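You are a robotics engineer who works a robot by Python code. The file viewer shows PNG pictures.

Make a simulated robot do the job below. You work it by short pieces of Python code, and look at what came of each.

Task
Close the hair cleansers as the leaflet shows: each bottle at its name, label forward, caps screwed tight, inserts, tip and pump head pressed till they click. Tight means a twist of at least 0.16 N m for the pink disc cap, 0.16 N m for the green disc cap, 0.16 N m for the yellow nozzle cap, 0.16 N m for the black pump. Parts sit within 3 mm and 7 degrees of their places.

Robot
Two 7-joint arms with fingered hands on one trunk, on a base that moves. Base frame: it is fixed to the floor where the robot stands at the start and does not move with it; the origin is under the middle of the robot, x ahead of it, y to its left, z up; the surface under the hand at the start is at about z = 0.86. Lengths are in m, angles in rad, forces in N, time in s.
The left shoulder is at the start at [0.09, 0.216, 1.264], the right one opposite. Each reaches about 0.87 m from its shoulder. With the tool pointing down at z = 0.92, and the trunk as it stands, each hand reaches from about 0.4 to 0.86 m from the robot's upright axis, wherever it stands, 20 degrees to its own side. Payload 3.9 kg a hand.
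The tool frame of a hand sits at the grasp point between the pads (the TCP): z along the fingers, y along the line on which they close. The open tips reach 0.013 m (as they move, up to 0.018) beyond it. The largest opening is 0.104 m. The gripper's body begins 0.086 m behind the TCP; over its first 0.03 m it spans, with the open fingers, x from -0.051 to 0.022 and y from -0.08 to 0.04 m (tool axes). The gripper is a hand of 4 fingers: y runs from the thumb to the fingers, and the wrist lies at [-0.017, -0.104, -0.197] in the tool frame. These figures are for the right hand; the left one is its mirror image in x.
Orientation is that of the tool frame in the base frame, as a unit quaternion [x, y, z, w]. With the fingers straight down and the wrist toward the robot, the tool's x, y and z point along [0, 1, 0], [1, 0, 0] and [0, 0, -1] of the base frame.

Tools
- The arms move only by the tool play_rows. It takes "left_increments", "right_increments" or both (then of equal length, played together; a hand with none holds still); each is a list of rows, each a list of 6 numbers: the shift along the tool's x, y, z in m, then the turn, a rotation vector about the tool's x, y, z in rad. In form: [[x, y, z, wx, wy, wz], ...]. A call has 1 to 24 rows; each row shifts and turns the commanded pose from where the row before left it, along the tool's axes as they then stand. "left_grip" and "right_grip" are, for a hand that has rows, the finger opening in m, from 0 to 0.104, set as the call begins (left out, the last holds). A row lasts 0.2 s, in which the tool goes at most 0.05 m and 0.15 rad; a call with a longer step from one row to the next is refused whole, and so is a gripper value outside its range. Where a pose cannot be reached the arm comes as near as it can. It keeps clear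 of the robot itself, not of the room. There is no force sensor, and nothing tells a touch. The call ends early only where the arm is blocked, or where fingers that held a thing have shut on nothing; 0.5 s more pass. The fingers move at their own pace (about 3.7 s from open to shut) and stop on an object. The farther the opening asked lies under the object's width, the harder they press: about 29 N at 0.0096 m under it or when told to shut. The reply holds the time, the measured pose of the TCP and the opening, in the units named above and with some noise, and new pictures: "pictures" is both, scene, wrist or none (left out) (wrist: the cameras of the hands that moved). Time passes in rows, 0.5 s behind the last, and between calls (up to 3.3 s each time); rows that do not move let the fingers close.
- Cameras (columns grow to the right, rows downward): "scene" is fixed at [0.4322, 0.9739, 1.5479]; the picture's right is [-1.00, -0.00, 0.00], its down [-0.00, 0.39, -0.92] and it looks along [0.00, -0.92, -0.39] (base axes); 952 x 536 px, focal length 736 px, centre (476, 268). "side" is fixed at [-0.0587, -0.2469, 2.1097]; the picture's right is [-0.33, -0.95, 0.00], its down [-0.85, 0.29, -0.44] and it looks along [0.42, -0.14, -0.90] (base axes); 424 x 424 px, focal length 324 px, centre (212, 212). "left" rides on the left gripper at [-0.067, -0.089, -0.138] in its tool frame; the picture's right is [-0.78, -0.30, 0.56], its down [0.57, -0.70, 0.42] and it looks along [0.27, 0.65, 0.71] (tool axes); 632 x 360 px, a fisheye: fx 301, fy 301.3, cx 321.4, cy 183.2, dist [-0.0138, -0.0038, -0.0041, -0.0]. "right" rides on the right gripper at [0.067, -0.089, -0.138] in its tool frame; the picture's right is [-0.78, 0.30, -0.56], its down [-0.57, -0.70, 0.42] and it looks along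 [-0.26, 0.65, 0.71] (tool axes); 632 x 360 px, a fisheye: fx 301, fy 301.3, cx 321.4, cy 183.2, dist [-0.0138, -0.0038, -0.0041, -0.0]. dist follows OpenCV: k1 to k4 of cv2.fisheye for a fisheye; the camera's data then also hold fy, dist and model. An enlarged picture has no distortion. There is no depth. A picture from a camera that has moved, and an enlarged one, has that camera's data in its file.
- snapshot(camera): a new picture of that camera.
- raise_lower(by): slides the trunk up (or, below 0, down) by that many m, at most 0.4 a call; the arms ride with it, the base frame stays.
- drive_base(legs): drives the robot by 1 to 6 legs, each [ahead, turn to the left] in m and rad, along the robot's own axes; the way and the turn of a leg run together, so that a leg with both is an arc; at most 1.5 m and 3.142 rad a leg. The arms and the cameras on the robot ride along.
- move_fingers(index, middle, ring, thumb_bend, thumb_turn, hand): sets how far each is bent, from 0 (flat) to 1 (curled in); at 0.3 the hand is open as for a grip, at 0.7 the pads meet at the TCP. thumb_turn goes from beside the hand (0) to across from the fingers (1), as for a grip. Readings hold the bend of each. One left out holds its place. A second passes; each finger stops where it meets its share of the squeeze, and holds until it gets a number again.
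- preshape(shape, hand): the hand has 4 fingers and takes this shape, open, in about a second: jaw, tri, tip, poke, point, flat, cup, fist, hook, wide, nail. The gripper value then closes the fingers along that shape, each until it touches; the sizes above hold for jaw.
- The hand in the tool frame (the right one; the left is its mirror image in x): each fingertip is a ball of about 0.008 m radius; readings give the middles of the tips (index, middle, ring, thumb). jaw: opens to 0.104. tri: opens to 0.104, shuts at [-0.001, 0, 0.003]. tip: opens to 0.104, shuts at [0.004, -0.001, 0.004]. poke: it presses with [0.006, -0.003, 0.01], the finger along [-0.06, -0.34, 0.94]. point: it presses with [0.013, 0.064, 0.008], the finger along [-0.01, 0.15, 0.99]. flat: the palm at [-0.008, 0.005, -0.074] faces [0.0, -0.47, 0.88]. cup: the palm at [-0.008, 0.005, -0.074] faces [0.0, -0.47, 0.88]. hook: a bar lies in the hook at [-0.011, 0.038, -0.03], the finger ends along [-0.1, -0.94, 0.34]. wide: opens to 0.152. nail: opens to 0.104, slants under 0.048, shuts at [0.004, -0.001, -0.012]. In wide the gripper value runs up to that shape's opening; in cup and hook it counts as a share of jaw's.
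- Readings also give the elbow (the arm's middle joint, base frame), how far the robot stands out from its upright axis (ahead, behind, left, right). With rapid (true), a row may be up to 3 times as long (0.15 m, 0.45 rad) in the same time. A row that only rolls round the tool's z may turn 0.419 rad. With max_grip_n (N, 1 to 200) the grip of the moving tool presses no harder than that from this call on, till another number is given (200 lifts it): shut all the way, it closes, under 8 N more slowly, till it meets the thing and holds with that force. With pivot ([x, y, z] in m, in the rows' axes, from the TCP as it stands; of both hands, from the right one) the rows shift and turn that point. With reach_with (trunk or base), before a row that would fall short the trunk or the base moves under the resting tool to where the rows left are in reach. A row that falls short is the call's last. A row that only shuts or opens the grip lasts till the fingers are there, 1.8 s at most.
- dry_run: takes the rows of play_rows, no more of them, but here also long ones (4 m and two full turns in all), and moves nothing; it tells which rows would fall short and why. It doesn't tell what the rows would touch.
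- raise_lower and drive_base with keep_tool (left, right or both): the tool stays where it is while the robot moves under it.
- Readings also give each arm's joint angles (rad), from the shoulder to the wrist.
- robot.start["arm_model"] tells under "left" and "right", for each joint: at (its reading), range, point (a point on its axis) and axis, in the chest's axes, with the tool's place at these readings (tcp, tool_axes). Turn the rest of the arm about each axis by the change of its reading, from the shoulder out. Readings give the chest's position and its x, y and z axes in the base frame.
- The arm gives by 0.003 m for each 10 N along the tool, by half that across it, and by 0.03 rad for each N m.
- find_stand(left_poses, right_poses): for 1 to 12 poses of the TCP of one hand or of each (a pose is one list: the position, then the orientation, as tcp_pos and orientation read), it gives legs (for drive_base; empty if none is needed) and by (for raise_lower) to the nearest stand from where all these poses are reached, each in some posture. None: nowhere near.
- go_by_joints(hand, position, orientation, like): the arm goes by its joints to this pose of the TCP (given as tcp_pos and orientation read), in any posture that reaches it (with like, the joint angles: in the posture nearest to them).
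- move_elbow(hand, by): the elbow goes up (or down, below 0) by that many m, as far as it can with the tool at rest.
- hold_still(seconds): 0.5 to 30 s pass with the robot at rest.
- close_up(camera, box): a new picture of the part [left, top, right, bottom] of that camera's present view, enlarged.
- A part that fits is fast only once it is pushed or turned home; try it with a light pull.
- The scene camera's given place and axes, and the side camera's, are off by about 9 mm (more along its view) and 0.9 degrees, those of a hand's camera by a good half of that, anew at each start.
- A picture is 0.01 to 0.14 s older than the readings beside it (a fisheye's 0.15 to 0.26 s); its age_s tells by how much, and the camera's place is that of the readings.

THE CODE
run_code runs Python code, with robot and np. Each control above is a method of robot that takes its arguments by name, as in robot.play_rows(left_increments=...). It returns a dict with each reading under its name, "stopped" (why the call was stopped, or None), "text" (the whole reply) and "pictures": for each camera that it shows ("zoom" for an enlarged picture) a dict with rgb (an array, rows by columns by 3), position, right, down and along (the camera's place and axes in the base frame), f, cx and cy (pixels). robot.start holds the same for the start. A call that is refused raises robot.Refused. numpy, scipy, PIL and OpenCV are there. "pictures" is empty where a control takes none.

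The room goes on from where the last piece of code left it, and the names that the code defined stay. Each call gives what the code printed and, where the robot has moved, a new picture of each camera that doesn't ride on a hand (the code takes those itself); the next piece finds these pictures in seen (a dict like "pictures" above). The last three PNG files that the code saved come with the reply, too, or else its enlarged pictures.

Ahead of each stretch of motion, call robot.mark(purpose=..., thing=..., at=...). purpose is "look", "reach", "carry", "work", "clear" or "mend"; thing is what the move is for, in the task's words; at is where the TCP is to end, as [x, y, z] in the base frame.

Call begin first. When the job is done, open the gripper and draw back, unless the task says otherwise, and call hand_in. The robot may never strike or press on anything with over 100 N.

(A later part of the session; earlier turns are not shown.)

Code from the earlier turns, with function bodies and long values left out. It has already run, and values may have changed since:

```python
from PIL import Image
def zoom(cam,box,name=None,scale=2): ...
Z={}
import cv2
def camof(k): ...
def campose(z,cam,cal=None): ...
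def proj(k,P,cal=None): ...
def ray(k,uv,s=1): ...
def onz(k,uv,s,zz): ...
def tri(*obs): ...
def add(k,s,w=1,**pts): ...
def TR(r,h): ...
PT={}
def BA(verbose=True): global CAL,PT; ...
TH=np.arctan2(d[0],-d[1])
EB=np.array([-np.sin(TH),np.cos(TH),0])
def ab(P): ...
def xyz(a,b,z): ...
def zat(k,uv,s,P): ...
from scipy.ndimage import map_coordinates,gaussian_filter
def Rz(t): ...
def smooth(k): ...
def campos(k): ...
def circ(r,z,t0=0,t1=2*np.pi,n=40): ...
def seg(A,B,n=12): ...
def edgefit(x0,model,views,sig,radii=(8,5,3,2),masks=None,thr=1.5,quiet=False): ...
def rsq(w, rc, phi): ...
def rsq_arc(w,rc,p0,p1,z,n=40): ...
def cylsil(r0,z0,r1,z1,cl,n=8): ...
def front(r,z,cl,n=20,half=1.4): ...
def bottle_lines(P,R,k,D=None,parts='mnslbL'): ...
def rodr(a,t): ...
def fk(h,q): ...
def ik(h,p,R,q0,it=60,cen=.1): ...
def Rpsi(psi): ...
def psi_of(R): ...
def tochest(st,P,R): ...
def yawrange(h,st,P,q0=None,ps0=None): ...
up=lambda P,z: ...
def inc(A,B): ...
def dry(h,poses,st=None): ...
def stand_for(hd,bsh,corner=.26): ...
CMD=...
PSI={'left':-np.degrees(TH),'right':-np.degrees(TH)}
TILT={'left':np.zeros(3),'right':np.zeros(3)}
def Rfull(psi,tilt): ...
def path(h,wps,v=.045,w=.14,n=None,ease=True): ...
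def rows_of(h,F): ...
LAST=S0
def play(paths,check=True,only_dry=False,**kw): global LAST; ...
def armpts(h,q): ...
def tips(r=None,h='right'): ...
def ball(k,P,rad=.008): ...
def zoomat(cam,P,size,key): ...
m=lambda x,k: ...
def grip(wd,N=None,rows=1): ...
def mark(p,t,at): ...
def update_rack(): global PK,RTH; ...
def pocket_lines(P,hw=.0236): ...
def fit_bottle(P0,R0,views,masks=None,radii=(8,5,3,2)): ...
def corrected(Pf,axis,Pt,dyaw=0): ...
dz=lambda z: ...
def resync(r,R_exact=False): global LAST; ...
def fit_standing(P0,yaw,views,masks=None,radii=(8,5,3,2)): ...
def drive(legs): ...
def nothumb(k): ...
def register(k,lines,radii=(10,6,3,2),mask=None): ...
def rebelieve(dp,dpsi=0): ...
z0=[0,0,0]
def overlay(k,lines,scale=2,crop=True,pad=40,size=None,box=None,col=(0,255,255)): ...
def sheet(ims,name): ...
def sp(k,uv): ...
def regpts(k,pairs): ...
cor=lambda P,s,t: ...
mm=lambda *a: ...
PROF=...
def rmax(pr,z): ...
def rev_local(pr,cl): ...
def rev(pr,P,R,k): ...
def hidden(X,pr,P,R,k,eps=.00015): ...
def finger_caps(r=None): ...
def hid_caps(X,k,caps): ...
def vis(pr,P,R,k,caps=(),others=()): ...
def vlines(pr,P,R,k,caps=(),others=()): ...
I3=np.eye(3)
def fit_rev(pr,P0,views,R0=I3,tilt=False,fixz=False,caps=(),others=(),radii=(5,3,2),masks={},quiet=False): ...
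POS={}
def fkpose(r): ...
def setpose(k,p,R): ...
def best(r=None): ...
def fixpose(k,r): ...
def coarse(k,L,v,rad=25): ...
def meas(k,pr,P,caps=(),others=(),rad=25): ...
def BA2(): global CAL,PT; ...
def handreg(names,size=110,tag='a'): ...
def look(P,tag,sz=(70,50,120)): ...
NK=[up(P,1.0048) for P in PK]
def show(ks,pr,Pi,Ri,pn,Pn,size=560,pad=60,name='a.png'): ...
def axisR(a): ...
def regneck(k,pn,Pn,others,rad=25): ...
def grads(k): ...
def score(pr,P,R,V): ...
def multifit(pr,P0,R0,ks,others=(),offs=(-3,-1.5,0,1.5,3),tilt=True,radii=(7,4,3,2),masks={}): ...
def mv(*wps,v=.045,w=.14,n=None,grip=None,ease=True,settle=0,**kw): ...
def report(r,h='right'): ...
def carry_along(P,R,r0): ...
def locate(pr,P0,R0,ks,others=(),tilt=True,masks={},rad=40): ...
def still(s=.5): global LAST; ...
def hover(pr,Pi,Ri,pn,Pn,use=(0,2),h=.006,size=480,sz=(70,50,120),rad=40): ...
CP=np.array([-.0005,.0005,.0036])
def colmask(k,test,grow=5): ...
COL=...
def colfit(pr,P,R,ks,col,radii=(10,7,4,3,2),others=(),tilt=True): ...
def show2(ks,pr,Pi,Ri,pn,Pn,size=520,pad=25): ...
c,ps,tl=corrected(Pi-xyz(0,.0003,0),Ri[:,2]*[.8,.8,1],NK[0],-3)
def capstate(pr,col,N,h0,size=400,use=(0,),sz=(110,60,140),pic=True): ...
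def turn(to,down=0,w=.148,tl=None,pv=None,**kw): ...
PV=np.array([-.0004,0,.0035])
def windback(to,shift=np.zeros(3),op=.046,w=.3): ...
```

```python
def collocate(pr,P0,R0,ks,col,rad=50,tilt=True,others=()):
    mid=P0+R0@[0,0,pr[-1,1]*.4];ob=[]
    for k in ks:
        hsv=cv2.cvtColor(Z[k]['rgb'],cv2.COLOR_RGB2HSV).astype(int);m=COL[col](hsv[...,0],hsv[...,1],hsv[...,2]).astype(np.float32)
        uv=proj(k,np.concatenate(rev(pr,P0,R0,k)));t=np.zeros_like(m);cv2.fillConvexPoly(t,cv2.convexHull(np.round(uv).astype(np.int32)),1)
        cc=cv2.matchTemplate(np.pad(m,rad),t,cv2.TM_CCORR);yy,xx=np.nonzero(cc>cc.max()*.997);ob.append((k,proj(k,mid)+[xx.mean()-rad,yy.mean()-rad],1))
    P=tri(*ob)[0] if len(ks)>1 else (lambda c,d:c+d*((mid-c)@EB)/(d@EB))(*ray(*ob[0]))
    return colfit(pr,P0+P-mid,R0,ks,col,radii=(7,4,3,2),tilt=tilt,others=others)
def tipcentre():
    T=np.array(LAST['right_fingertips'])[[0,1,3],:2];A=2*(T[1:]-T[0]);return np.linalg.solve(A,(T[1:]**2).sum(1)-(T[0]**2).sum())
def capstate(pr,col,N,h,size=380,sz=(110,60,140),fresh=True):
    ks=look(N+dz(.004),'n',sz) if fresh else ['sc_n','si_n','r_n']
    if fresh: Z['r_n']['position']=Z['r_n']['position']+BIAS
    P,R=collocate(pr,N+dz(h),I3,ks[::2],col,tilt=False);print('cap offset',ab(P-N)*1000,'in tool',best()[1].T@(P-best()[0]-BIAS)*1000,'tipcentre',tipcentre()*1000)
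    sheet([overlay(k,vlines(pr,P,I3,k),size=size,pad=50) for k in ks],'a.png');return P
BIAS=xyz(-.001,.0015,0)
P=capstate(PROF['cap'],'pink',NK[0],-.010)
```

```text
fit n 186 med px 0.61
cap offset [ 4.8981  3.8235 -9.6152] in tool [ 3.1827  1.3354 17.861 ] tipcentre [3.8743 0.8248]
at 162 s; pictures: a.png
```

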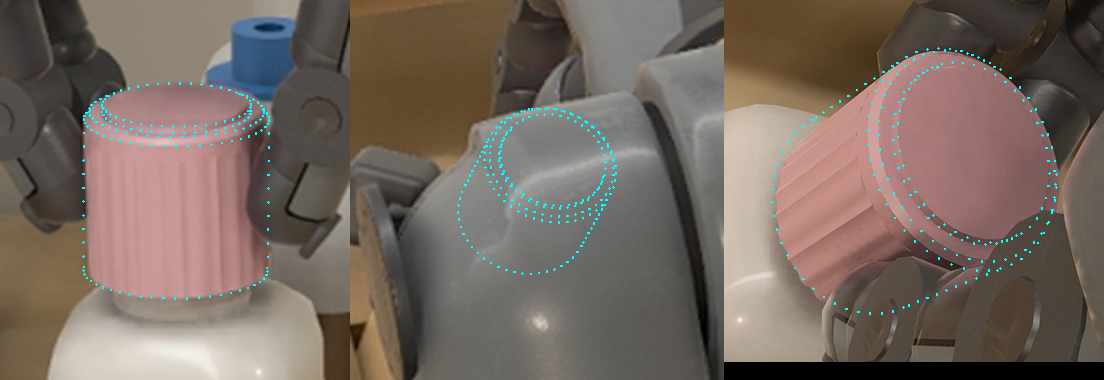

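```python
rebelieve(xyz(.0015,.0003,0),.15)
def turn(to,N,down=0,w=.148,pv=None,tl=None,**kw):
    p,R=CMD['right'];pv=np.r_[tipcentre(),.0035] if pv is None else pv;c_=p+R@pv;p0=PSI['right'];t0=TILT['right'];t1=t0 if tl is None else np.array(tl,float);sh=up(N-BIAS-c_,0);print('recentre',ab(sh)*1000)
    n=int(np.ceil(abs(np.radians(to-p0))/w));F=[]
    for i in range(1,n+1):
        s=i/n;ps_=p0+(to-p0)*s;t_=t0+(t1-t0)*s;F.append(np.r_[c_+sh*min(1,i/min(n,4))-dz(down*s)-Rfull(ps_,t_)@pv,ps_,t_])
    for part in np.array_split(np.array(F),int(np.ceil(n/24))): r=play({'right':part},**kw)
    return r
def knurl(k,P,pr,zr=(.014,.024)):
    "brightness round the cap's wall against bench angle"
    cl=campos(k)-P;ph=np.degrees(np.arctan2(cl[1],cl[0])-TH);an=np.arange(round(ph)-70,round(ph)+70,.5);g=Z[k]['rgb'].astype(float).mean(2);o=[]
    for z_ in np.linspace(*zr,30):
        t=np.radians(an)+TH;uv=proj(k,P+np.stack([.016*np.cos(t),.016*np.sin(t),0*t+z_],1));o.append(map_coordinates(g,[uv[:,1]-.5,uv[:,0]-.5],order=1))
    return an,np.array(o)
prev=dict(Z['r_n'])
turn(-85,NK[0],.0007);still();print(LAST['right_fingertips'])
P=capstate(PROF['cap'],'pink',NK[0],-.0105)
sheet([Image.fromarray(z['rgb']) for z in(prev,Z['r_n'])],'b.png')
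```

```text
recentre [-3.9669 -3.7891  0.    ]
t=164.7 stop=None ab=[ 0.5061 -0.7019  1.0106] psi=-85.2 err=[-0.  -0.2 -0.8] rot=[-5.4  2.3  4. ] grip=0.0239 elbow=[ 0.16 -0.72  1.12] q=[-1.    0.53  0.93  2.33  0.5  -2.01  1.86]
t=165.2 stop=None ab=[ 0.5061 -0.7019  1.0106] psi=-85.1 err=[-0.  -0.2 -0.9] rot=[-2.7  4.1  0.9] grip=0.0239 elbow=[ 0.16 -0.71  1.12] q=[-1.    0.53  0.93  2.33  0.5  -2.    1.86]
[[0.0094, 0.0213, 0.0036], [-0.011, 0.0169, 0.0041], [-0.03, -0.0042, -0.0647], [0.0003, -0.0197, 0.0021]]
  fit n 175 med px 0.68
cap offset [ -0.5863   0.0957 -10.87  ] in tool [ 3.2743  0.3861 16.8696] tipcentre [3.0614 1.197 ]
at 165 s; pictures: scene, side, a.png, b.png
```

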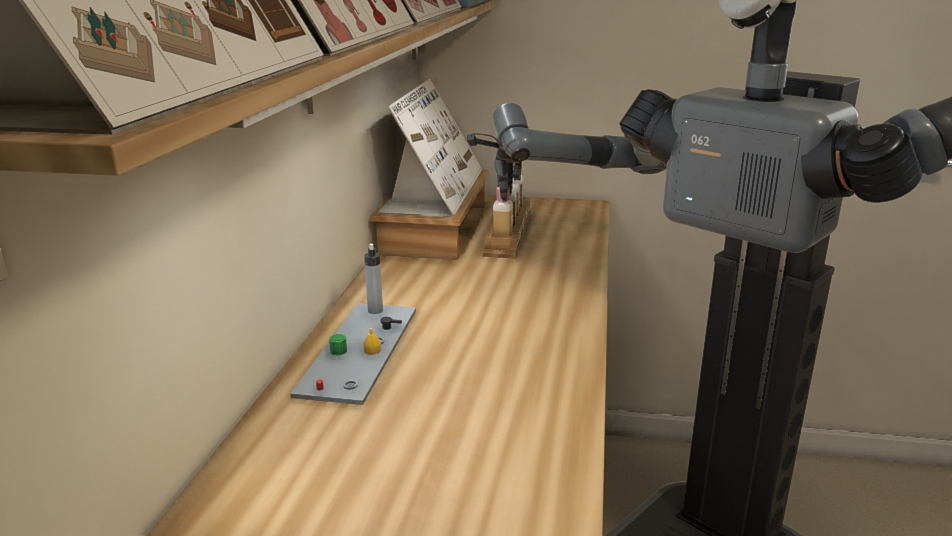

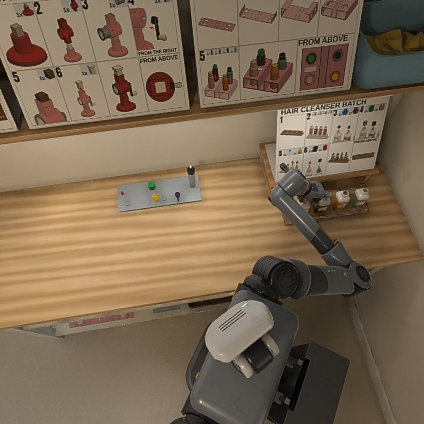

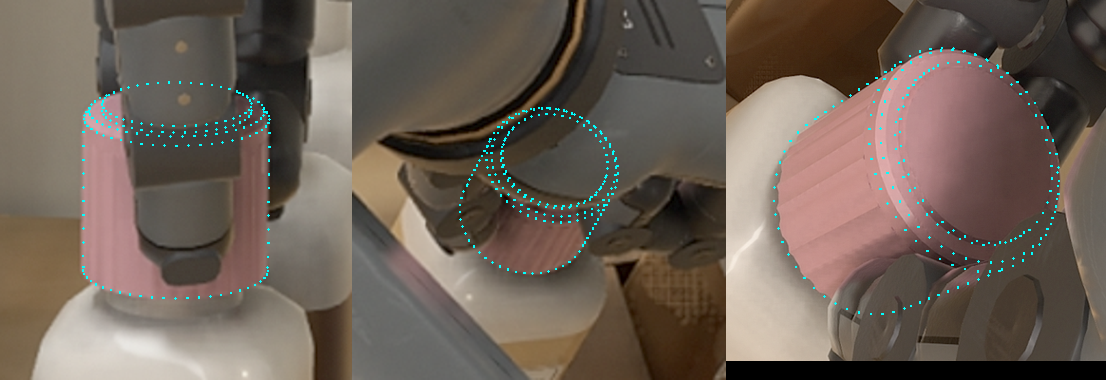

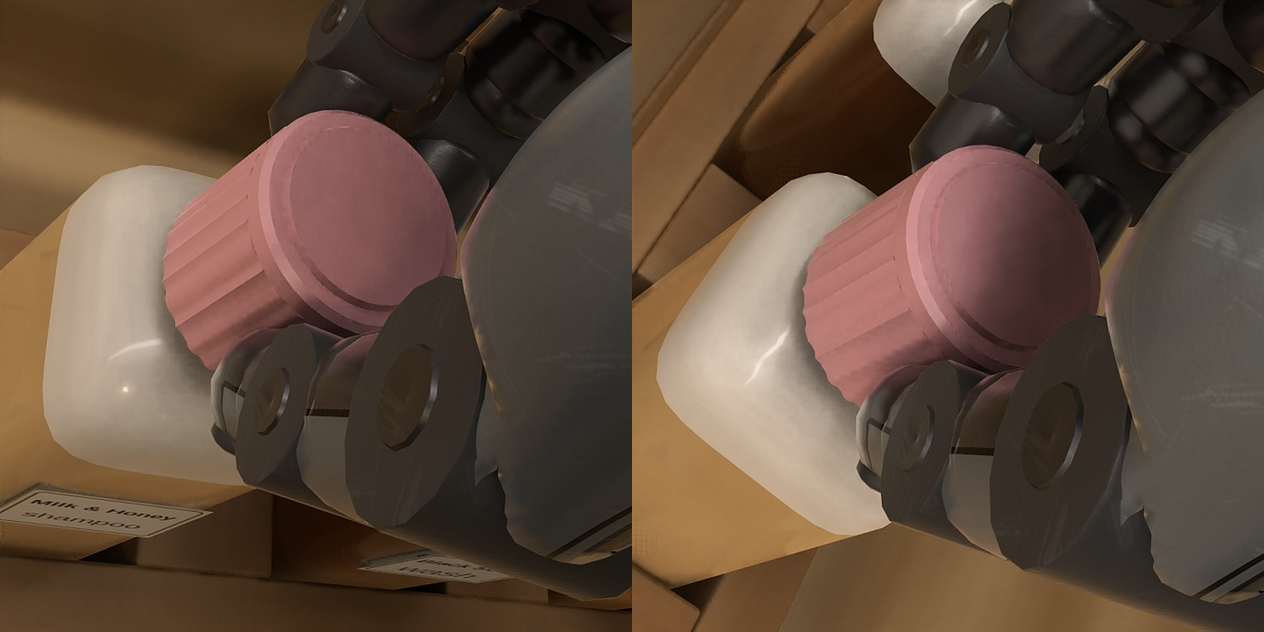

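```python
def windback(to,N,z,op=.046,w=.3):
    grip(op);p=up(N-BIAS-Rpsi(to)@[-.0005,0,0],z);p0=PSI['right']+6;n=int(np.ceil(np.radians(to-p0)/w))
    return play({'right':np.array([np.r_[p,s,0,0,0] for s in np.linspace(p0,to,n+1)])})
windback(90,NK[0],1.0115)
grip(0,16,2)
turn(0,NK[0],.001);still();print(LAST['right_fingertips'])
P=capstate(PROF['cap'],'pink',NK[0],-.0115)
```

```text
t=166.5 stop=None ab=[ 0.5054 -0.7015  1.0112] psi=-85.0 err=[-0.7  0.2 -0.2] rot=[-0.5  3.4  0.5] grip=0.0454 elbow=[ 0.16 -0.71  1.12] q=[-1.    0.53  0.93  2.33  0.5  -2.    1.86]
   tips [[0.0104, 0.0304, 0.0043], [-0.0117, 0.0308, 0.0039], [-0.0305, -0.0071, -0.0554], [0.0004, -0.0309, 0.0026]]
t=169.2 stop=None ab=[ 0.5099 -0.7015  1.0108] psi=90.4 err=[ 0.4  0.6 -0.7] rot=[-2.3 -1.9 -6.5] grip=0.046 elbow=[ 0.2  -0.71  1.12] q=[-0.9   0.62  1.38  1.74  1.81 -1.92 -1.37]
t=171.3 stop=None ab=[ 0.5095 -0.7016  1.0108] psi=90.1 err=[-0.   0.6 -0.7] rot=[-1.7 -1.4 -1.5] grip=0.0226 elbow=[ 0.2  -0.71  1.12] q=[-0.9   0.62  1.38  1.74  1.81 -1.92 -1.36]
   tips [[0.0086, 0.0191, 0.0049], [-0.0106, 0.0165, 0.0039], [-0.0308, -0.0071, -0.0602], [0.0002, -0.0235, 0.003]]
recentre [2.1345 1.6547 0.    ]
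t=174.0 stop=None ab=[ 0.5118 -0.7034  1.0101] psi=-0.1 err=[ 0.1  0.3 -0.4] rot=[-0.4 -2.7  1.2] grip=0.0226 elbow=[ 0.1  -0.65  1.05] q=[-0.82  0.15  1.34  2.33  0.95 -1.45  0.05]
t=174.5 stop=None ab=[ 0.5117 -0.7036  1.0103] psi=-0.0 err=[-0.   0.2 -0.2] rot=[-0.8 -0.4  0.2] grip=0.0226 elbow=[ 0.1  -0.65  1.05] q=[-0.82  0.15  1.34  2.33  0.95 -1.45  0.04]
[[0.0083, 0.0172, 0.0043], [-0.0106, 0.0165, 0.0039], [-0.0297, -0.0039, -0.0647], [0.0002, -0.0235, 0.003]]
  fit n 233 med px 0.52
cap offset [  0.2283  -1.4023 -12.5597] in tool [ 0.0698 -1.4331 18.2353] tipcentre [-0.4439 -2.2158]
at 174 s; pictures: scene, side, a.png
```

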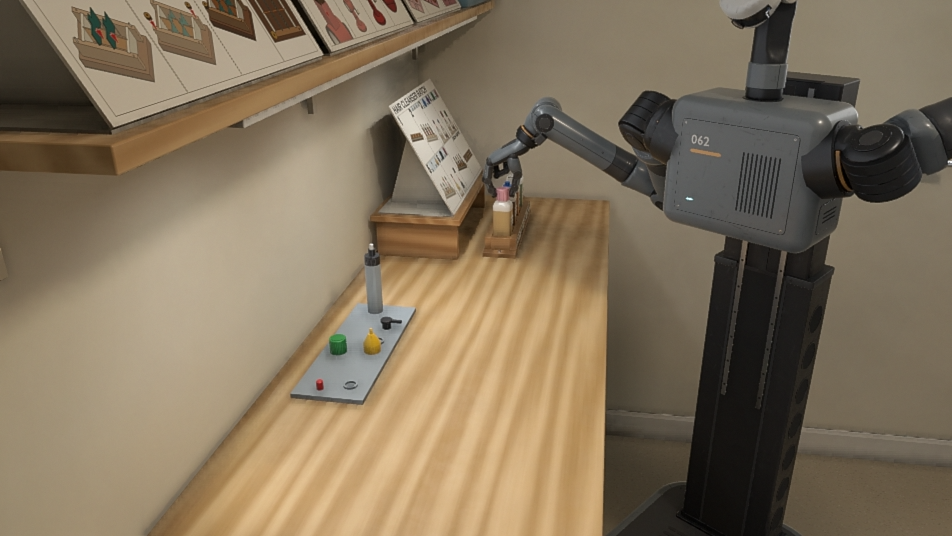

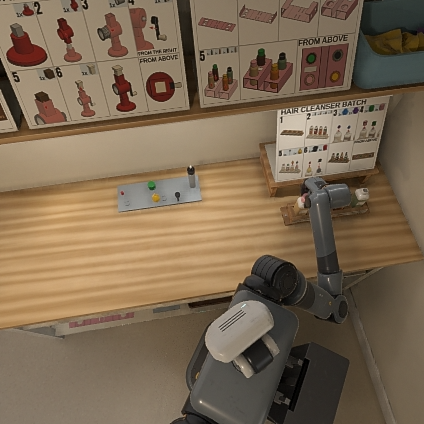

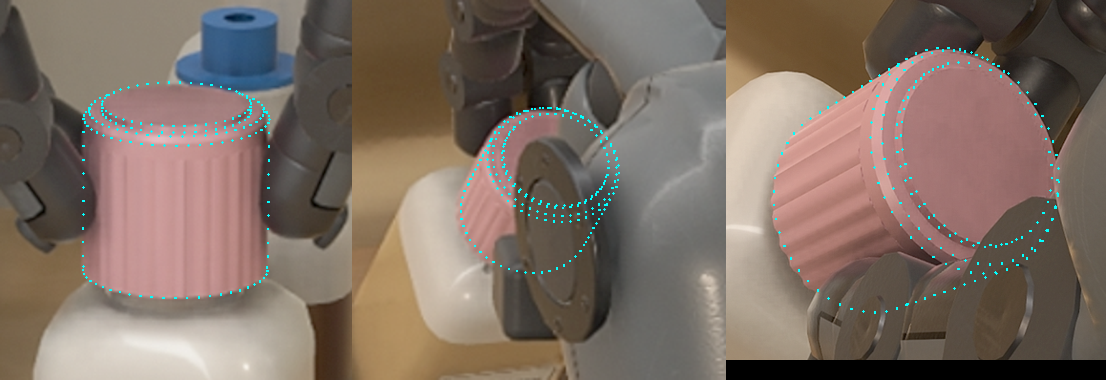

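```python
prev=dict(Z['r_n'])
turn(-82,NK[0],.001);still();print(LAST['right_fingertips'])
P=capstate(PROF['cap'],'pink',NK[0],-.0125)
sheet([Image.fromarray(z['rgb']).resize((450,450)) for z in(prev,Z['r_n'])],'b.png')
```

```text
recentre [0.5612 2.0783 0.    ]
t=177.2 stop=None ab=[ 0.5107 -0.7043  1.009 ] psi=-81.6 err=[-0.1 -0.  -0.5] rot=[-4.1 -0.1 -7.6] grip=0.0221 elbow=[ 0.16 -0.7   1.1 ] q=[-0.91  0.48  0.94  2.31  0.39 -2.    1.71]
t=177.8 stop=None ab=[ 0.5109 -0.7037  1.0092] psi=-81.4 err=[ 0.1  0.6 -0.3] rot=[ -4.4  -1.7 -10.6] grip=0.0221 elbow=[ 0.16 -0.7   1.1 ] q=[-0.91  0.48  0.94  2.31  0.39 -2.    1.7 ]
[[0.0082, 0.0167, 0.0039], [-0.0106, 0.0165, 0.0039], [-0.0297, -0.0039, -0.0647], [-0.0017, -0.0227, 0.0024]]
  fit n 165 med px 0.46
cap offset [ -0.0803  -0.0598 -12.6859] in tool [-0.6461 -1.6866 17.2342] tipcentre [-1.0029 -1.9314]
at 178 s; pictures: scene, side, a.png, b.png
```

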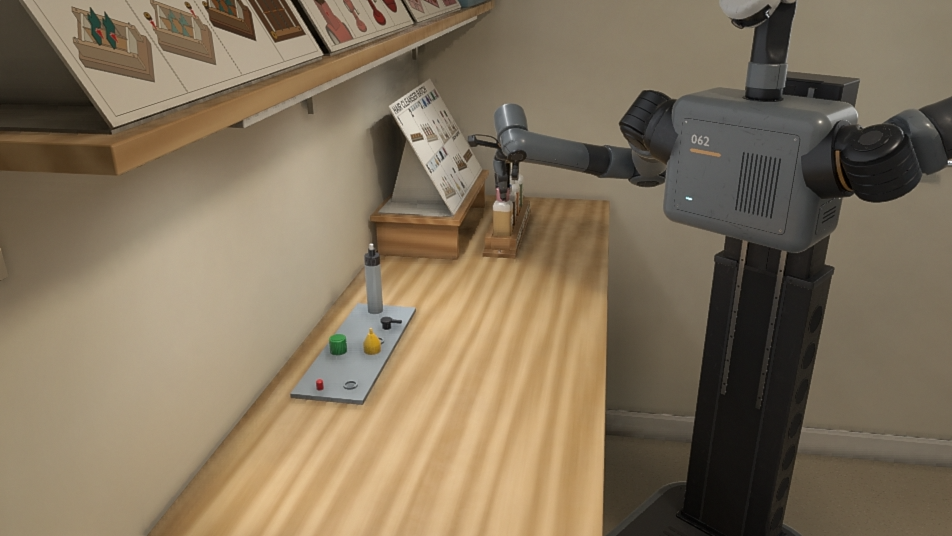

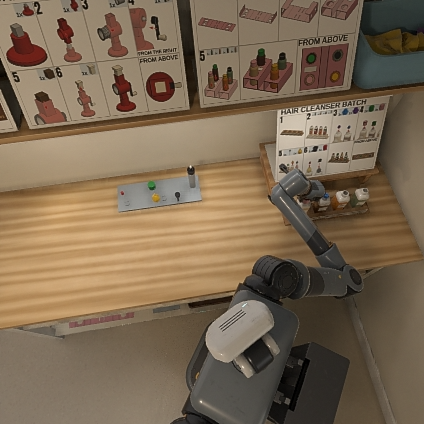

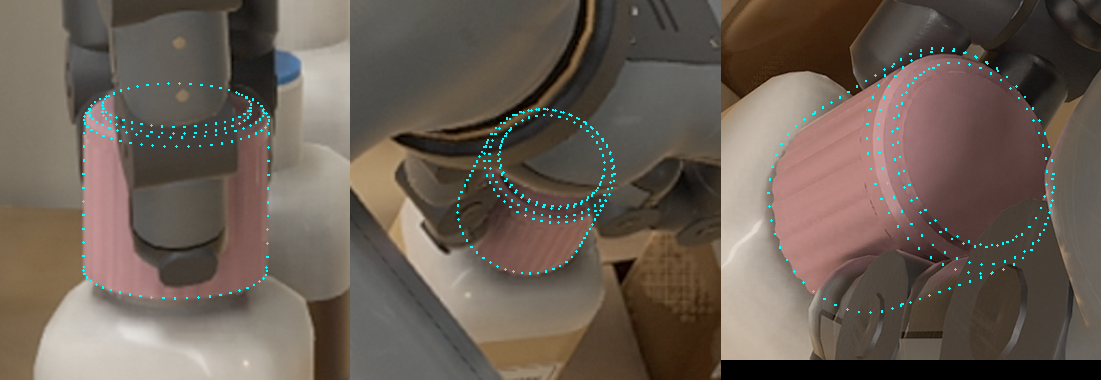

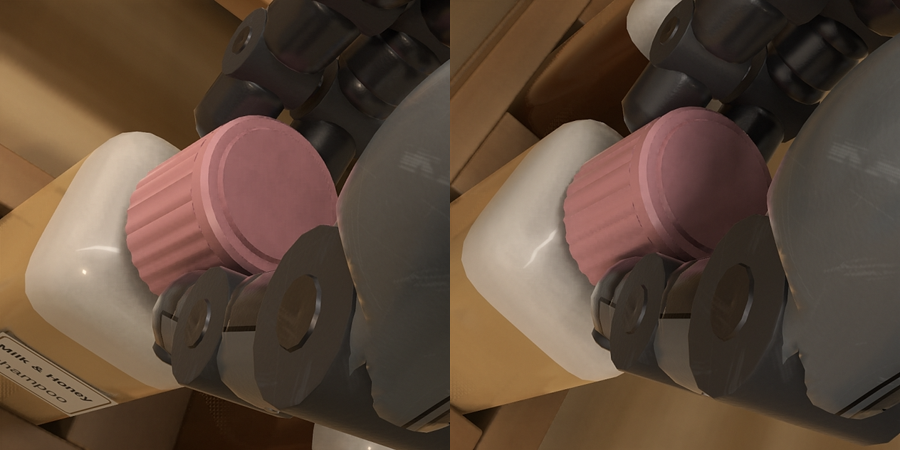

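```python
zoomat('scene',NK[0]-dz(.03),140,'sc_a')
turn(-92,NK[0],0,w=.09,pv=np.array([-.0004,-.002,.0035]));still();print(LAST['right_fingertips'])
zoomat('scene',NK[0]-dz(.03),140,'sc_b')
sheet([overlay(k,bottle_lines(NK[0],Rz(np.pi+TH),k,parts='l'),size=520,pad=110,box=np.array([NK[0]+dz(.01),NK[0]-dz(.04)])) for k in('sc_a','sc_b')],'b.png')
```

```text
recentre [-0.0735  0.2076  0.    ]
t=178.6 stop=None ab=[ 0.5116 -0.7034  1.0088] psi=-91.2 err=[ 1.2  0.7 -0.7] rot=[ -5.7   0.4 -13.6] grip=0.0222 elbow=[ 0.18 -0.73  1.16] q=[-1.1   0.65  0.92  2.29  0.65 -2.    2.07]
t=179.1 stop=None ab=[ 0.5118 -0.7033  1.0088] psi=-91.2 err=[ 1.5  0.8 -0.7] rot=[ -5.2   1.1 -14.1] grip=0.0224 elbow=[ 0.18 -0.73  1.16] q=[-1.1   0.65  0.92  2.29  0.65 -2.    2.07]
[[0.0081, 0.0165, 0.0028], [-0.0105, 0.0168, 0.004], [-0.0297, -0.0039, -0.0647], [0.0028, -0.0225, 0.0023]]
at 179 s; pictures: scene, side, b.png
```

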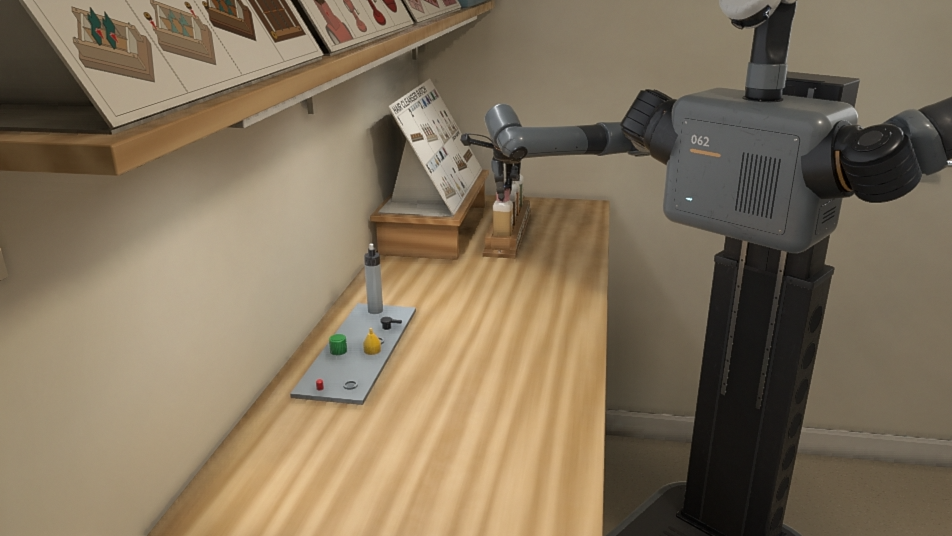

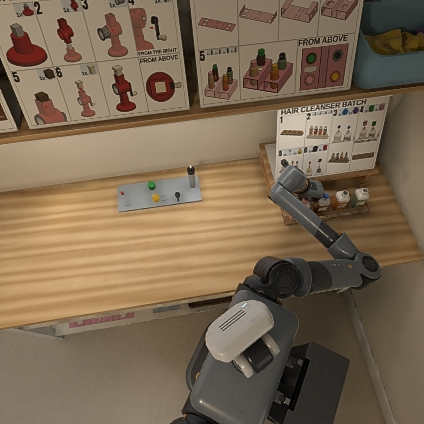

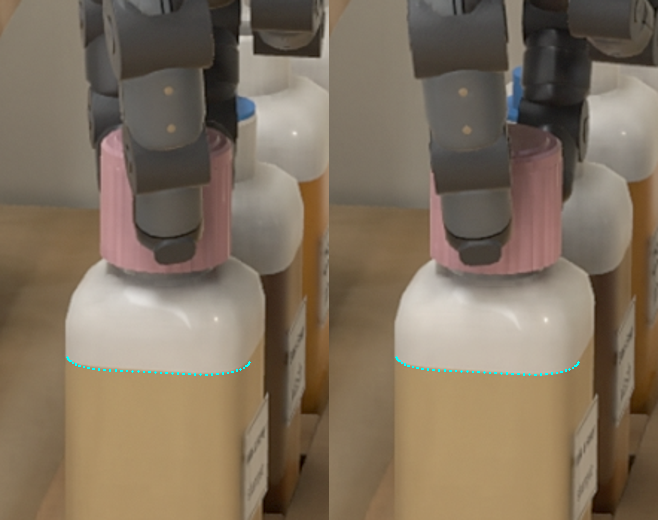

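```python
mark('clear','pink disc cap',CMD['right'][0]+dz(.04))
grip(.05)
def clearance(P,ps,tl=z0,q0=[.45,.89,-.47,1.48,.63,-1.01,.61]):
    c_=np.array(LAST['chest position']);Rc=np.array(LAST['chest axes']).T
    q,e=ik('right',Rc.T@(P-c_),Rc.T@Rfull(ps,tl),q0,30,0);p,R,J,A=fk('right',q);w2=J[4]+A[4]*((J[5]-J[4])@A[4]);W=lambda X:X@Rc.T+c_
    S=PT['stem'];d=lambda a,b:np.linalg.norm(W(seg(a,b,30))-S,axis=1).min().round(3)
    print(ps,'e',round(e,4),'forearm',d(J[3],w2),'wrist',d(w2,J[5]),'flange',d(J[5],J[5]+A[6]*.085),'w2',ab(W(w2)),'wrist',ab(W(J[5])))
for ps in(30,45,60): clearance(POS['green']+dz(.02),ps)
```

```text
t=180.8 stop=None ab=[ 0.5111 -0.7025  1.0091] psi=-91.8 err=[ 0.7  1.6 -0.4] rot=[-3.5 -0.2 -3.4] grip=0.0495 elbow=[ 0.17 -0.73  1.16] q=[-1.09  0.65  0.92  2.29  0.65 -2.01  2.08]
   tips [[0.0104, 0.033, 0.0039], [-0.011, 0.034, 0.0036], [-0.0296, -0.0072, -0.0545], [-0.0005, -0.0335, 0.0031]]
30 e 0.0 forearm 0.171 wrist 0.144 flange 0.133 w2 [ 0.604  -0.1486  1.0617] wrist [ 0.6556 -0.1706  1.0871]
45 e 0.0 forearm 0.154 wrist 0.121 flange 0.117 w2 [ 0.6217 -0.164   1.072 ] wrist [ 0.6757 -0.1896  1.0871]
60 e 0.0 forearm 0.14 wrist 0.104 flange 0.103 w2 [ 0.6462 -0.1727  1.0864] wrist [ 0.7    -0.2027  1.0871]
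at 181 s; pictures: scene, side
```

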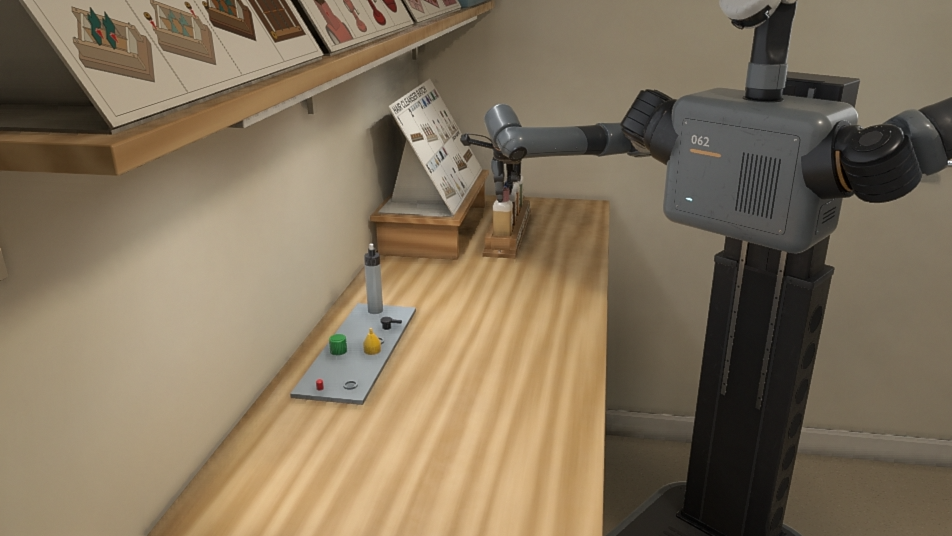

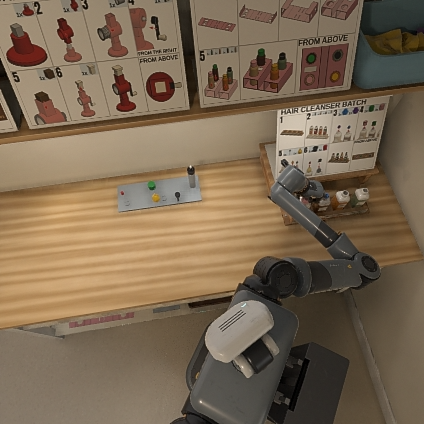

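```python
p=CMD['right'][0];GI=POS['green']+dz(.017)-Rpsi(50)@CP
mark('reach','green disc cap',GI)
mv((up(p,1.045),-65,z0),(xyz(.565,-.63,1.07),-30,z0),(xyz(.62,-.43,1.08),10),(xyz(.66,-.19,1.065),42),(GI+dz(.10)+xyz(-.01,-.005,0),50),(GI+dz(.03),50),v=.048,w=.148);still()
pt,ims=handreg(['green','red']);print('true-cmd',ab(pt-CMD['right'][0])*1000)
def bottle_check(i,pic=True):
    zoomat('scene',NK[i]-dz(.04),160,'sc_c');zoomat('side',NK[i]-dz(.04),70,'si_c')
    if i==0: P,y=fit_standing(NK[i],179,{'sc_c':'sl','si_c':'slL'},radii=(5,3,2))
    else: P,y=fit_standing(NK[i],179,{'si_c':'slL'},radii=(5,3,2))
    return [overlay(k,bottle_lines(P,Rz(np.radians(y)+TH),k,parts='slL'),size=300) for k in('sc_c','si_c')]
sheet(ims+bottle_check(0),'a.png')
```

```text
t=185.8 stop=None ab=[ 0.7373 -0.1022  0.9221] psi=50.2 err=[0.4 1.6 0.9] rot=[ 0.3 -3.3 -2.7] grip=0.0497 elbow=[ 0.46 -0.47  1.13] q=[ 0.48  1.06 -0.45  1.38  0.95 -0.92  0.33]
t=186.3 stop=None ab=[ 0.7369 -0.1019  0.9214] psi=50.1 err=[-0.   2.   0.2] rot=[-1.2 -2.5 -1.9] grip=0.0497 elbow=[ 0.46 -0.47  1.13] q=[ 0.48  1.06 -0.45  1.38  0.95 -0.92  0.34]
shift [ 0.2736  0.4419 -0.2158] res [np.float64(0.1), np.float64(0.1)]
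true-cmd [0.2477 2.4195 0.0194]
  fit n 224 med px 0.5
[ 0.509  -0.7006  1.0049] 178.39524517043637
at 186 s; pictures: scene, side, a.png
```

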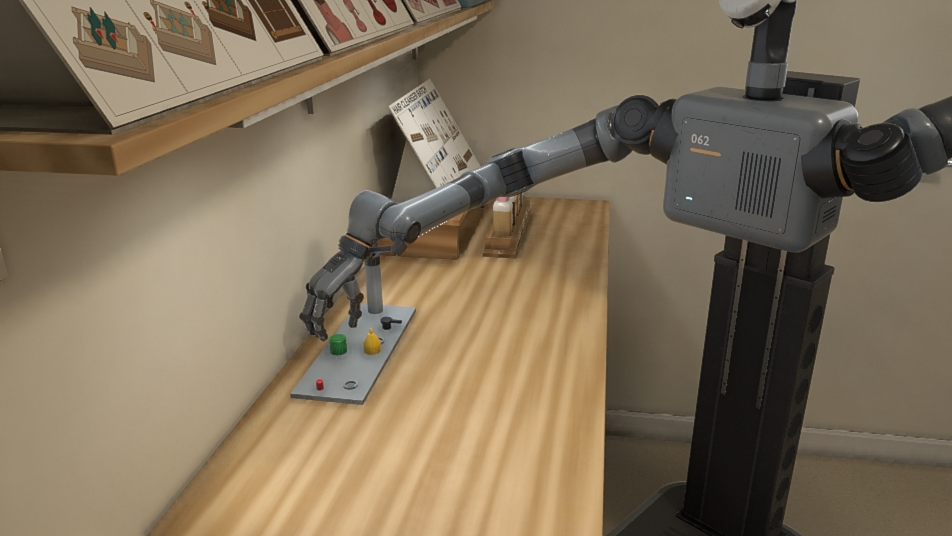

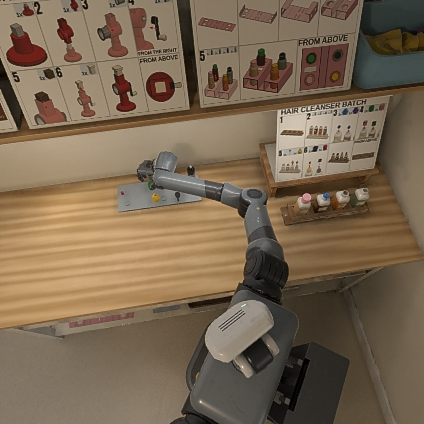

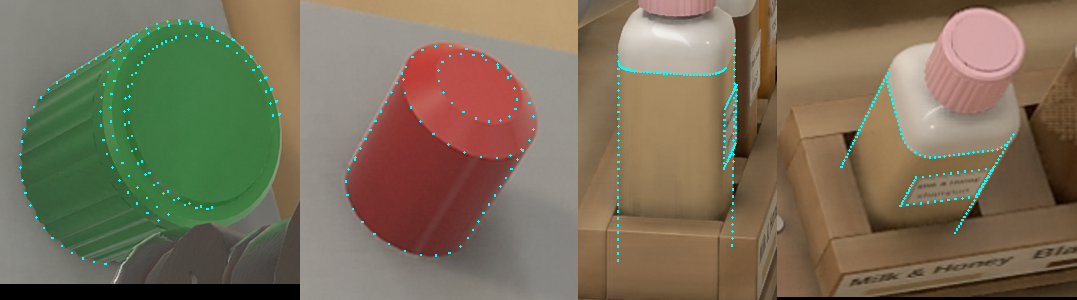

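```python
rebelieve(xyz(0,.001,0))
G=GI+xyz(-.0002,-.0012,-.0008)
mv((G,50,z0),v=.01)
r=grip(0,14,2);r0=LAST;assert .02<r['right_grip_width']<.035
tc=np.r_[tipcentre(),0];c=up(NK[1]-BIAS-Rpsi(95)@tc,NK[1][2]+.0206)
mark('carry','green disc cap',c-dz(.007))
mv((G+dz(.07)+xyz(-.005,0,0),51),(G+dz(.15)+xyz(-.06,-.04,0),54),(xyz(.625,-.26,1.085),60),(xyz(.58,-.5,1.09),72),(xyz(.52,-.75,1.085),92),(c+dz(.03),95),(c+dz(.014),95),v=.045);still()
def caphover(pr,col,pn,N,Pi,Ri,use=(0,1,2),sz=(110,60,140)):
    ks=look(N+dz(.016),'n',sz);Z['r_n']['position']=Z['r_n']['position']+BIAS
    regneck('r_n',pn,N,[(pr,Pi,Ri)],rad=15)
    Pi,Ri=colfit(pr,Pi,Ri,[ks[i] for i in use],col);print('offset',ab(Pi-N)*1000,'tilt',np.degrees(ab(Ri[:,2]))[:2]);show2(ks,pr,Pi,Ri,pn,N,size=440);return Pi,Ri
p,R=best();Pi=p+BIAS+R@np.r_[tipcentre(),.0206];print('pred',ab(Pi-NK[1])*1000)
Pi,Ri=caphover(PROF['cap'],'green',PROF['neckins'],NK[1],Pi,I3)
```

```text
t=187.6 stop=None ab=[ 0.7374 -0.1045  0.8898] psi=50.1 err=[ 0.6  0.5 -0.6] rot=[-2.2 -0.8 -1.6] grip=0.0497 elbow=[ 0.45 -0.46  1.12] q=[ 0.47  1.02 -0.48  1.32  0.92 -0.86  0.32]
t=189.7 stop=None ab=[ 0.7373 -0.105   0.8893] psi=50.1 err=[ 0.6  0.  -1.1] rot=[-0.9 -2.7 -1.3] grip=0.0233 elbow=[ 0.45 -0.46  1.12] q=[ 0.47  1.02 -0.48  1.32  0.92 -0.86  0.32]
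   tips [[0.0084, 0.0175, 0.0042], [-0.0122, 0.0189, 0.0042], [-0.0294, -0.0069, -0.0617], [0.0002, -0.0231, 0.0027]]
t=194.4 stop=None ab=[ 0.5065 -0.7799  1.038 ] psi=94.9 err=[ 0.3  0.2 -1.1] rot=[0.4 0.4 1.5] grip=0.0235 elbow=[ 0.22 -0.73  1.18] q=[-1.06  0.8   1.4   1.41  1.9  -1.98 -1.64]
t=194.9 stop=None ab=[ 0.506  -0.7799  1.0383] psi=94.8 err=[-0.1  0.2 -0.8] rot=[ 1.4 -0.2  3. ] grip=0.0231 elbow=[ 0.22 -0.73  1.18] q=[-1.06  0.79  1.4   1.41  1.9  -1.98 -1.64]
pred [-0.114   0.1986 13.1602]
cam shift [0.6033 0.5025 0.    ]
  fit n 200 med px 0.29
offset [-0.7636  0.8397 14.7147] tilt [-0.8786  0.5766]
at 195 s; pictures: scene, side, a.png
```

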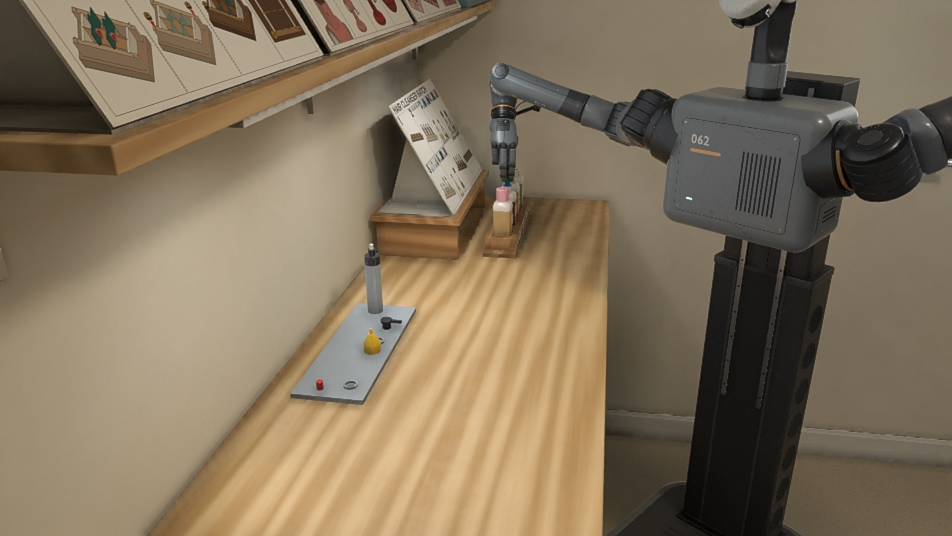

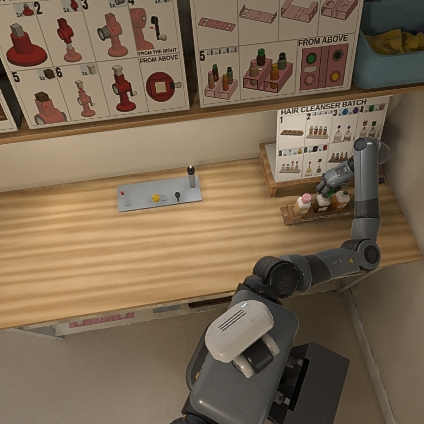

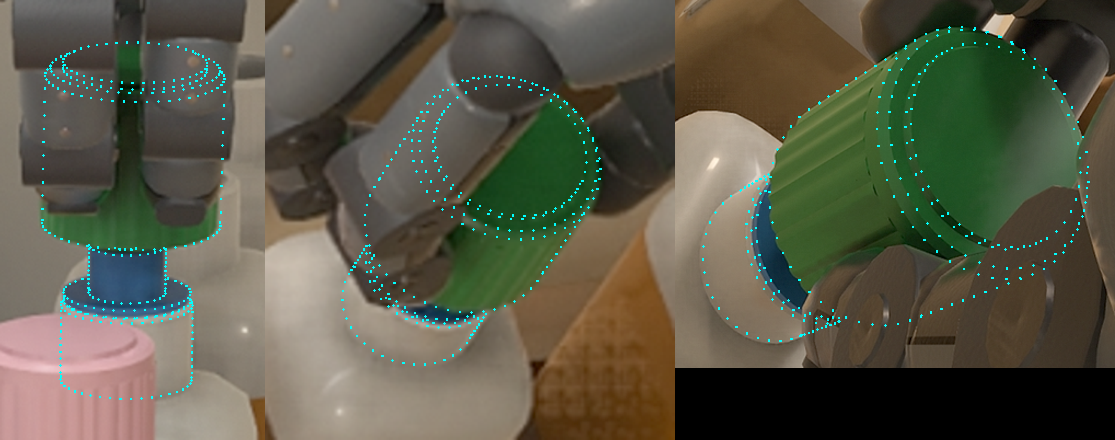

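```python
BIAS=xyz(-.001,.002,0)
c,ps,tl=corrected(Pi,Ri[:,2]*[.6,.6,1],NK[1])
r=play({'right':np.array([np.r_[c+dz(h),ps,tl] for h in(.010,.005,.001,-.003,-.006,-.0095)])})
e=best()[0][2]-CMD['right'][0][2];assert e<.0045
mark('work','green disc cap',CMD['right'][0])
turn(-100,NK[1],.0008);still();print(LAST['right_fingertips'])
P=capstate(PROF['cap'],'green',NK[1],-.0087,size=330)
```

```text
t=196.5 stop=None ab=[ 0.5083 -0.7806  1.0166] psi=94.9 err=[1.3 0.5 1.7] rot=[ 0.9 -2.8  2.5] grip=0.0226 elbow=[ 0.22 -0.73  1.18] q=[-1.03  0.79  1.35  1.38  1.87 -1.96 -1.67]
recentre [-1.8261  0.6232  0.    ]
t=202.2 stop=None ab=[ 0.5134 -0.7839  1.0145] psi=-99.8 err=[ 0.2 -0.1  0.5] rot=[ 3.8 -0.9 -3.7] grip=0.0228 elbow=[ 0.3  -0.53  0.99] q=[-0.06  0.39  1.42  1.88 -0.55 -1.98  0.98]
t=202.7 stop=None ab=[ 0.5134 -0.7839  1.0148] psi=-99.7 err=[ 0.2 -0.1  0.7] rot=[ 1.6 -1.4 -5.4] grip=0.0226 elbow=[ 0.3  -0.53  0.99] q=[-0.06  0.39  1.42  1.88 -0.55 -1.98  0.98]
[[0.008, 0.0184, 0.0042], [-0.0122, 0.0189, 0.0042], [-0.0293, -0.0057, -0.064], [0.0002, -0.0231, 0.0027]]
  fit n 72 med px 0.57
cap offset [ -1.3126  -5.4737 -13.4463] in tool [-4.8509  3.8956 23.6878] tipcentre [-2.5887 -1.0928]
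at 203 s; pictures: scene, side, a.png
```

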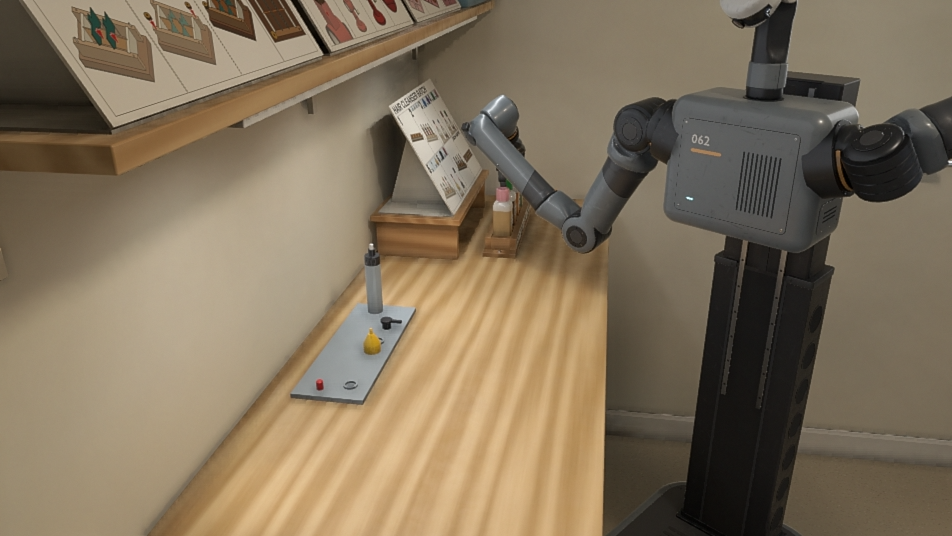

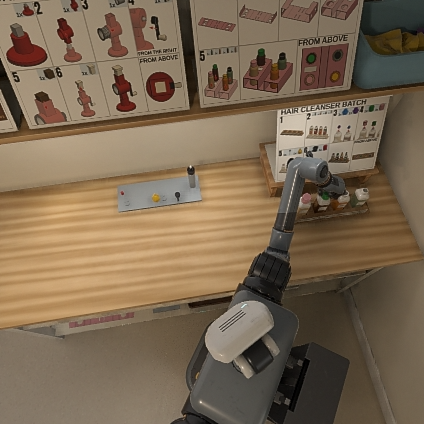

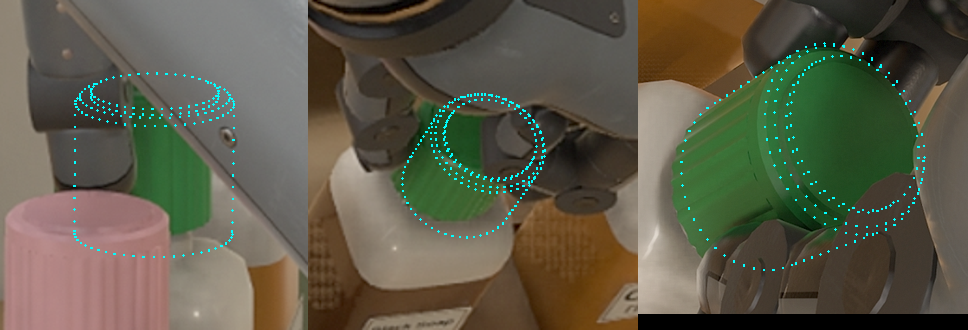

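```python
def armgap():
    c_=np.array(LAST['chest position']);Rc=np.array(LAST['chest axes']).T;p,R,J,A=fk('right',np.array(LAST['right_joint angles']));w2=J[4]+A[4]*((J[5]-J[4])@A[4]);W=lambda X:X@Rc.T+c_
    print('forearm axis to cap tops',[np.linalg.norm(W(seg(J[3],w2,40))-n-dz(.02),axis=1).min().round(3) for n in NK],'w2',ab(W(w2)))
armgap()
windback(92,NK[1],1.0135)
grip(0,16,2)
turn(-92,NK[1],.0025);still();print(LAST['right_fingertips']);armgap()
def capstate(pr,col,N,h,size=330,sz=(110,60,140)):
    ks=look(N+dz(.004),'n',sz);Z['r_n']['position']=Z['r_n']['position']+BIAS
    p,R=best();P0=up(p+BIAS+R@np.r_[tipcentre(),0],N[2]+h)
    P,R_=colfit(pr,P0,I3,ks,col,tilt=False,radii=(8,5,3,2));print('cap offset',ab(P-N)*1000,'tipcentre',tipcentre()*1000)
    sheet([overlay(k,vlines(pr,P,I3,k),size=size,pad=50) for k in ks],'a.png');return P
P=capstate(PROF['cap'],'green',NK[1],-.0107)
```

```text
forearm axis to cap tops [np.float64(0.138), np.float64(0.198), np.float64(0.265), np.float64(0.337)] w2 [ 0.5546 -0.6428  1.1804]
t=204.4 stop=None ab=[ 0.5138 -0.7843  1.0145] psi=-99.8 err=[ 0.6 -0.5  0.4] rot=[ 1.6 -1.6 -4.3] grip=0.0456 elbow=[ 0.3  -0.53  0.99] q=[-0.06  0.39  1.42  1.88 -0.55 -1.98  0.98]
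   tips [[0.0097, 0.031, 0.0037], [-0.0107, 0.0309, 0.0039], [-0.03, -0.0067, -0.0536], [0.0001, -0.0322, 0.0031]]
t=207.3 stop=None ab=[ 0.5088 -0.7821  1.0123] psi=92.4 err=[-0.2 -0.4 -1.2] rot=[-1.4 -1.4 -7.2] grip=0.0454 elbow=[ 0.22 -0.72  1.15] q=[-0.93  0.75  1.42  1.4   1.77 -2.02 -1.62]
t=209.2 stop=None ab=[ 0.5085 -0.7822  1.0126] psi=92.2 err=[-0.4 -0.5 -0.9] rot=[ 0.1 -0.  -3. ] grip=0.02 elbow=[ 0.22 -0.72  1.15] q=[-0.93  0.75  1.42  1.41  1.77 -2.02 -1.61]
   tips [[0.0083, 0.0166, 0.005], [-0.011, 0.0161, 0.0037], [-0.0298, -0.0071, -0.0604], [-0.001, -0.0227, 0.0026]]
recentre [-0.444   1.9649  0.    ]
t=214.4 stop=None ab=[ 0.5114 -0.7847  1.0113] psi=-91.8 err=[ 1.1 -1.1  0.3] rot=[-2.2  4.9 -3.9] grip=0.0193 elbow=[ 0.18 -0.68  1.07] q=[-0.8   0.45  1.1   2.08  0.29 -2.    1.57]
t=214.9 stop=None ab=[ 0.5112 -0.7847  1.0113] psi=-91.6 err=[ 0.9 -1.   0.3] rot=[-1.6  5.3 -6.4] grip=0.0191 elbow=[ 0.18 -0.68  1.07] q=[-0.8   0.45  1.1   2.08  0.29 -2.    1.57]
[[0.0083, 0.0166, 0.005], [-0.011, 0.0161, 0.0037], [-0.0305, -0.0038, -0.064], [0.0006, -0.0232, 0.003]]
forearm axis to cap tops [np.float64(0.157), np.float64(0.202), np.float64(0.263), np.float64(0.332)] w2 [ 0.4984 -0.63    1.1711]
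  fit n 232 med px 0.6
cap offset [  1.3204  -0.6585 -10.287 ] tipcentre [-0.8676 -2.2712]
at 215 s; pictures: scene, side, a.png
```

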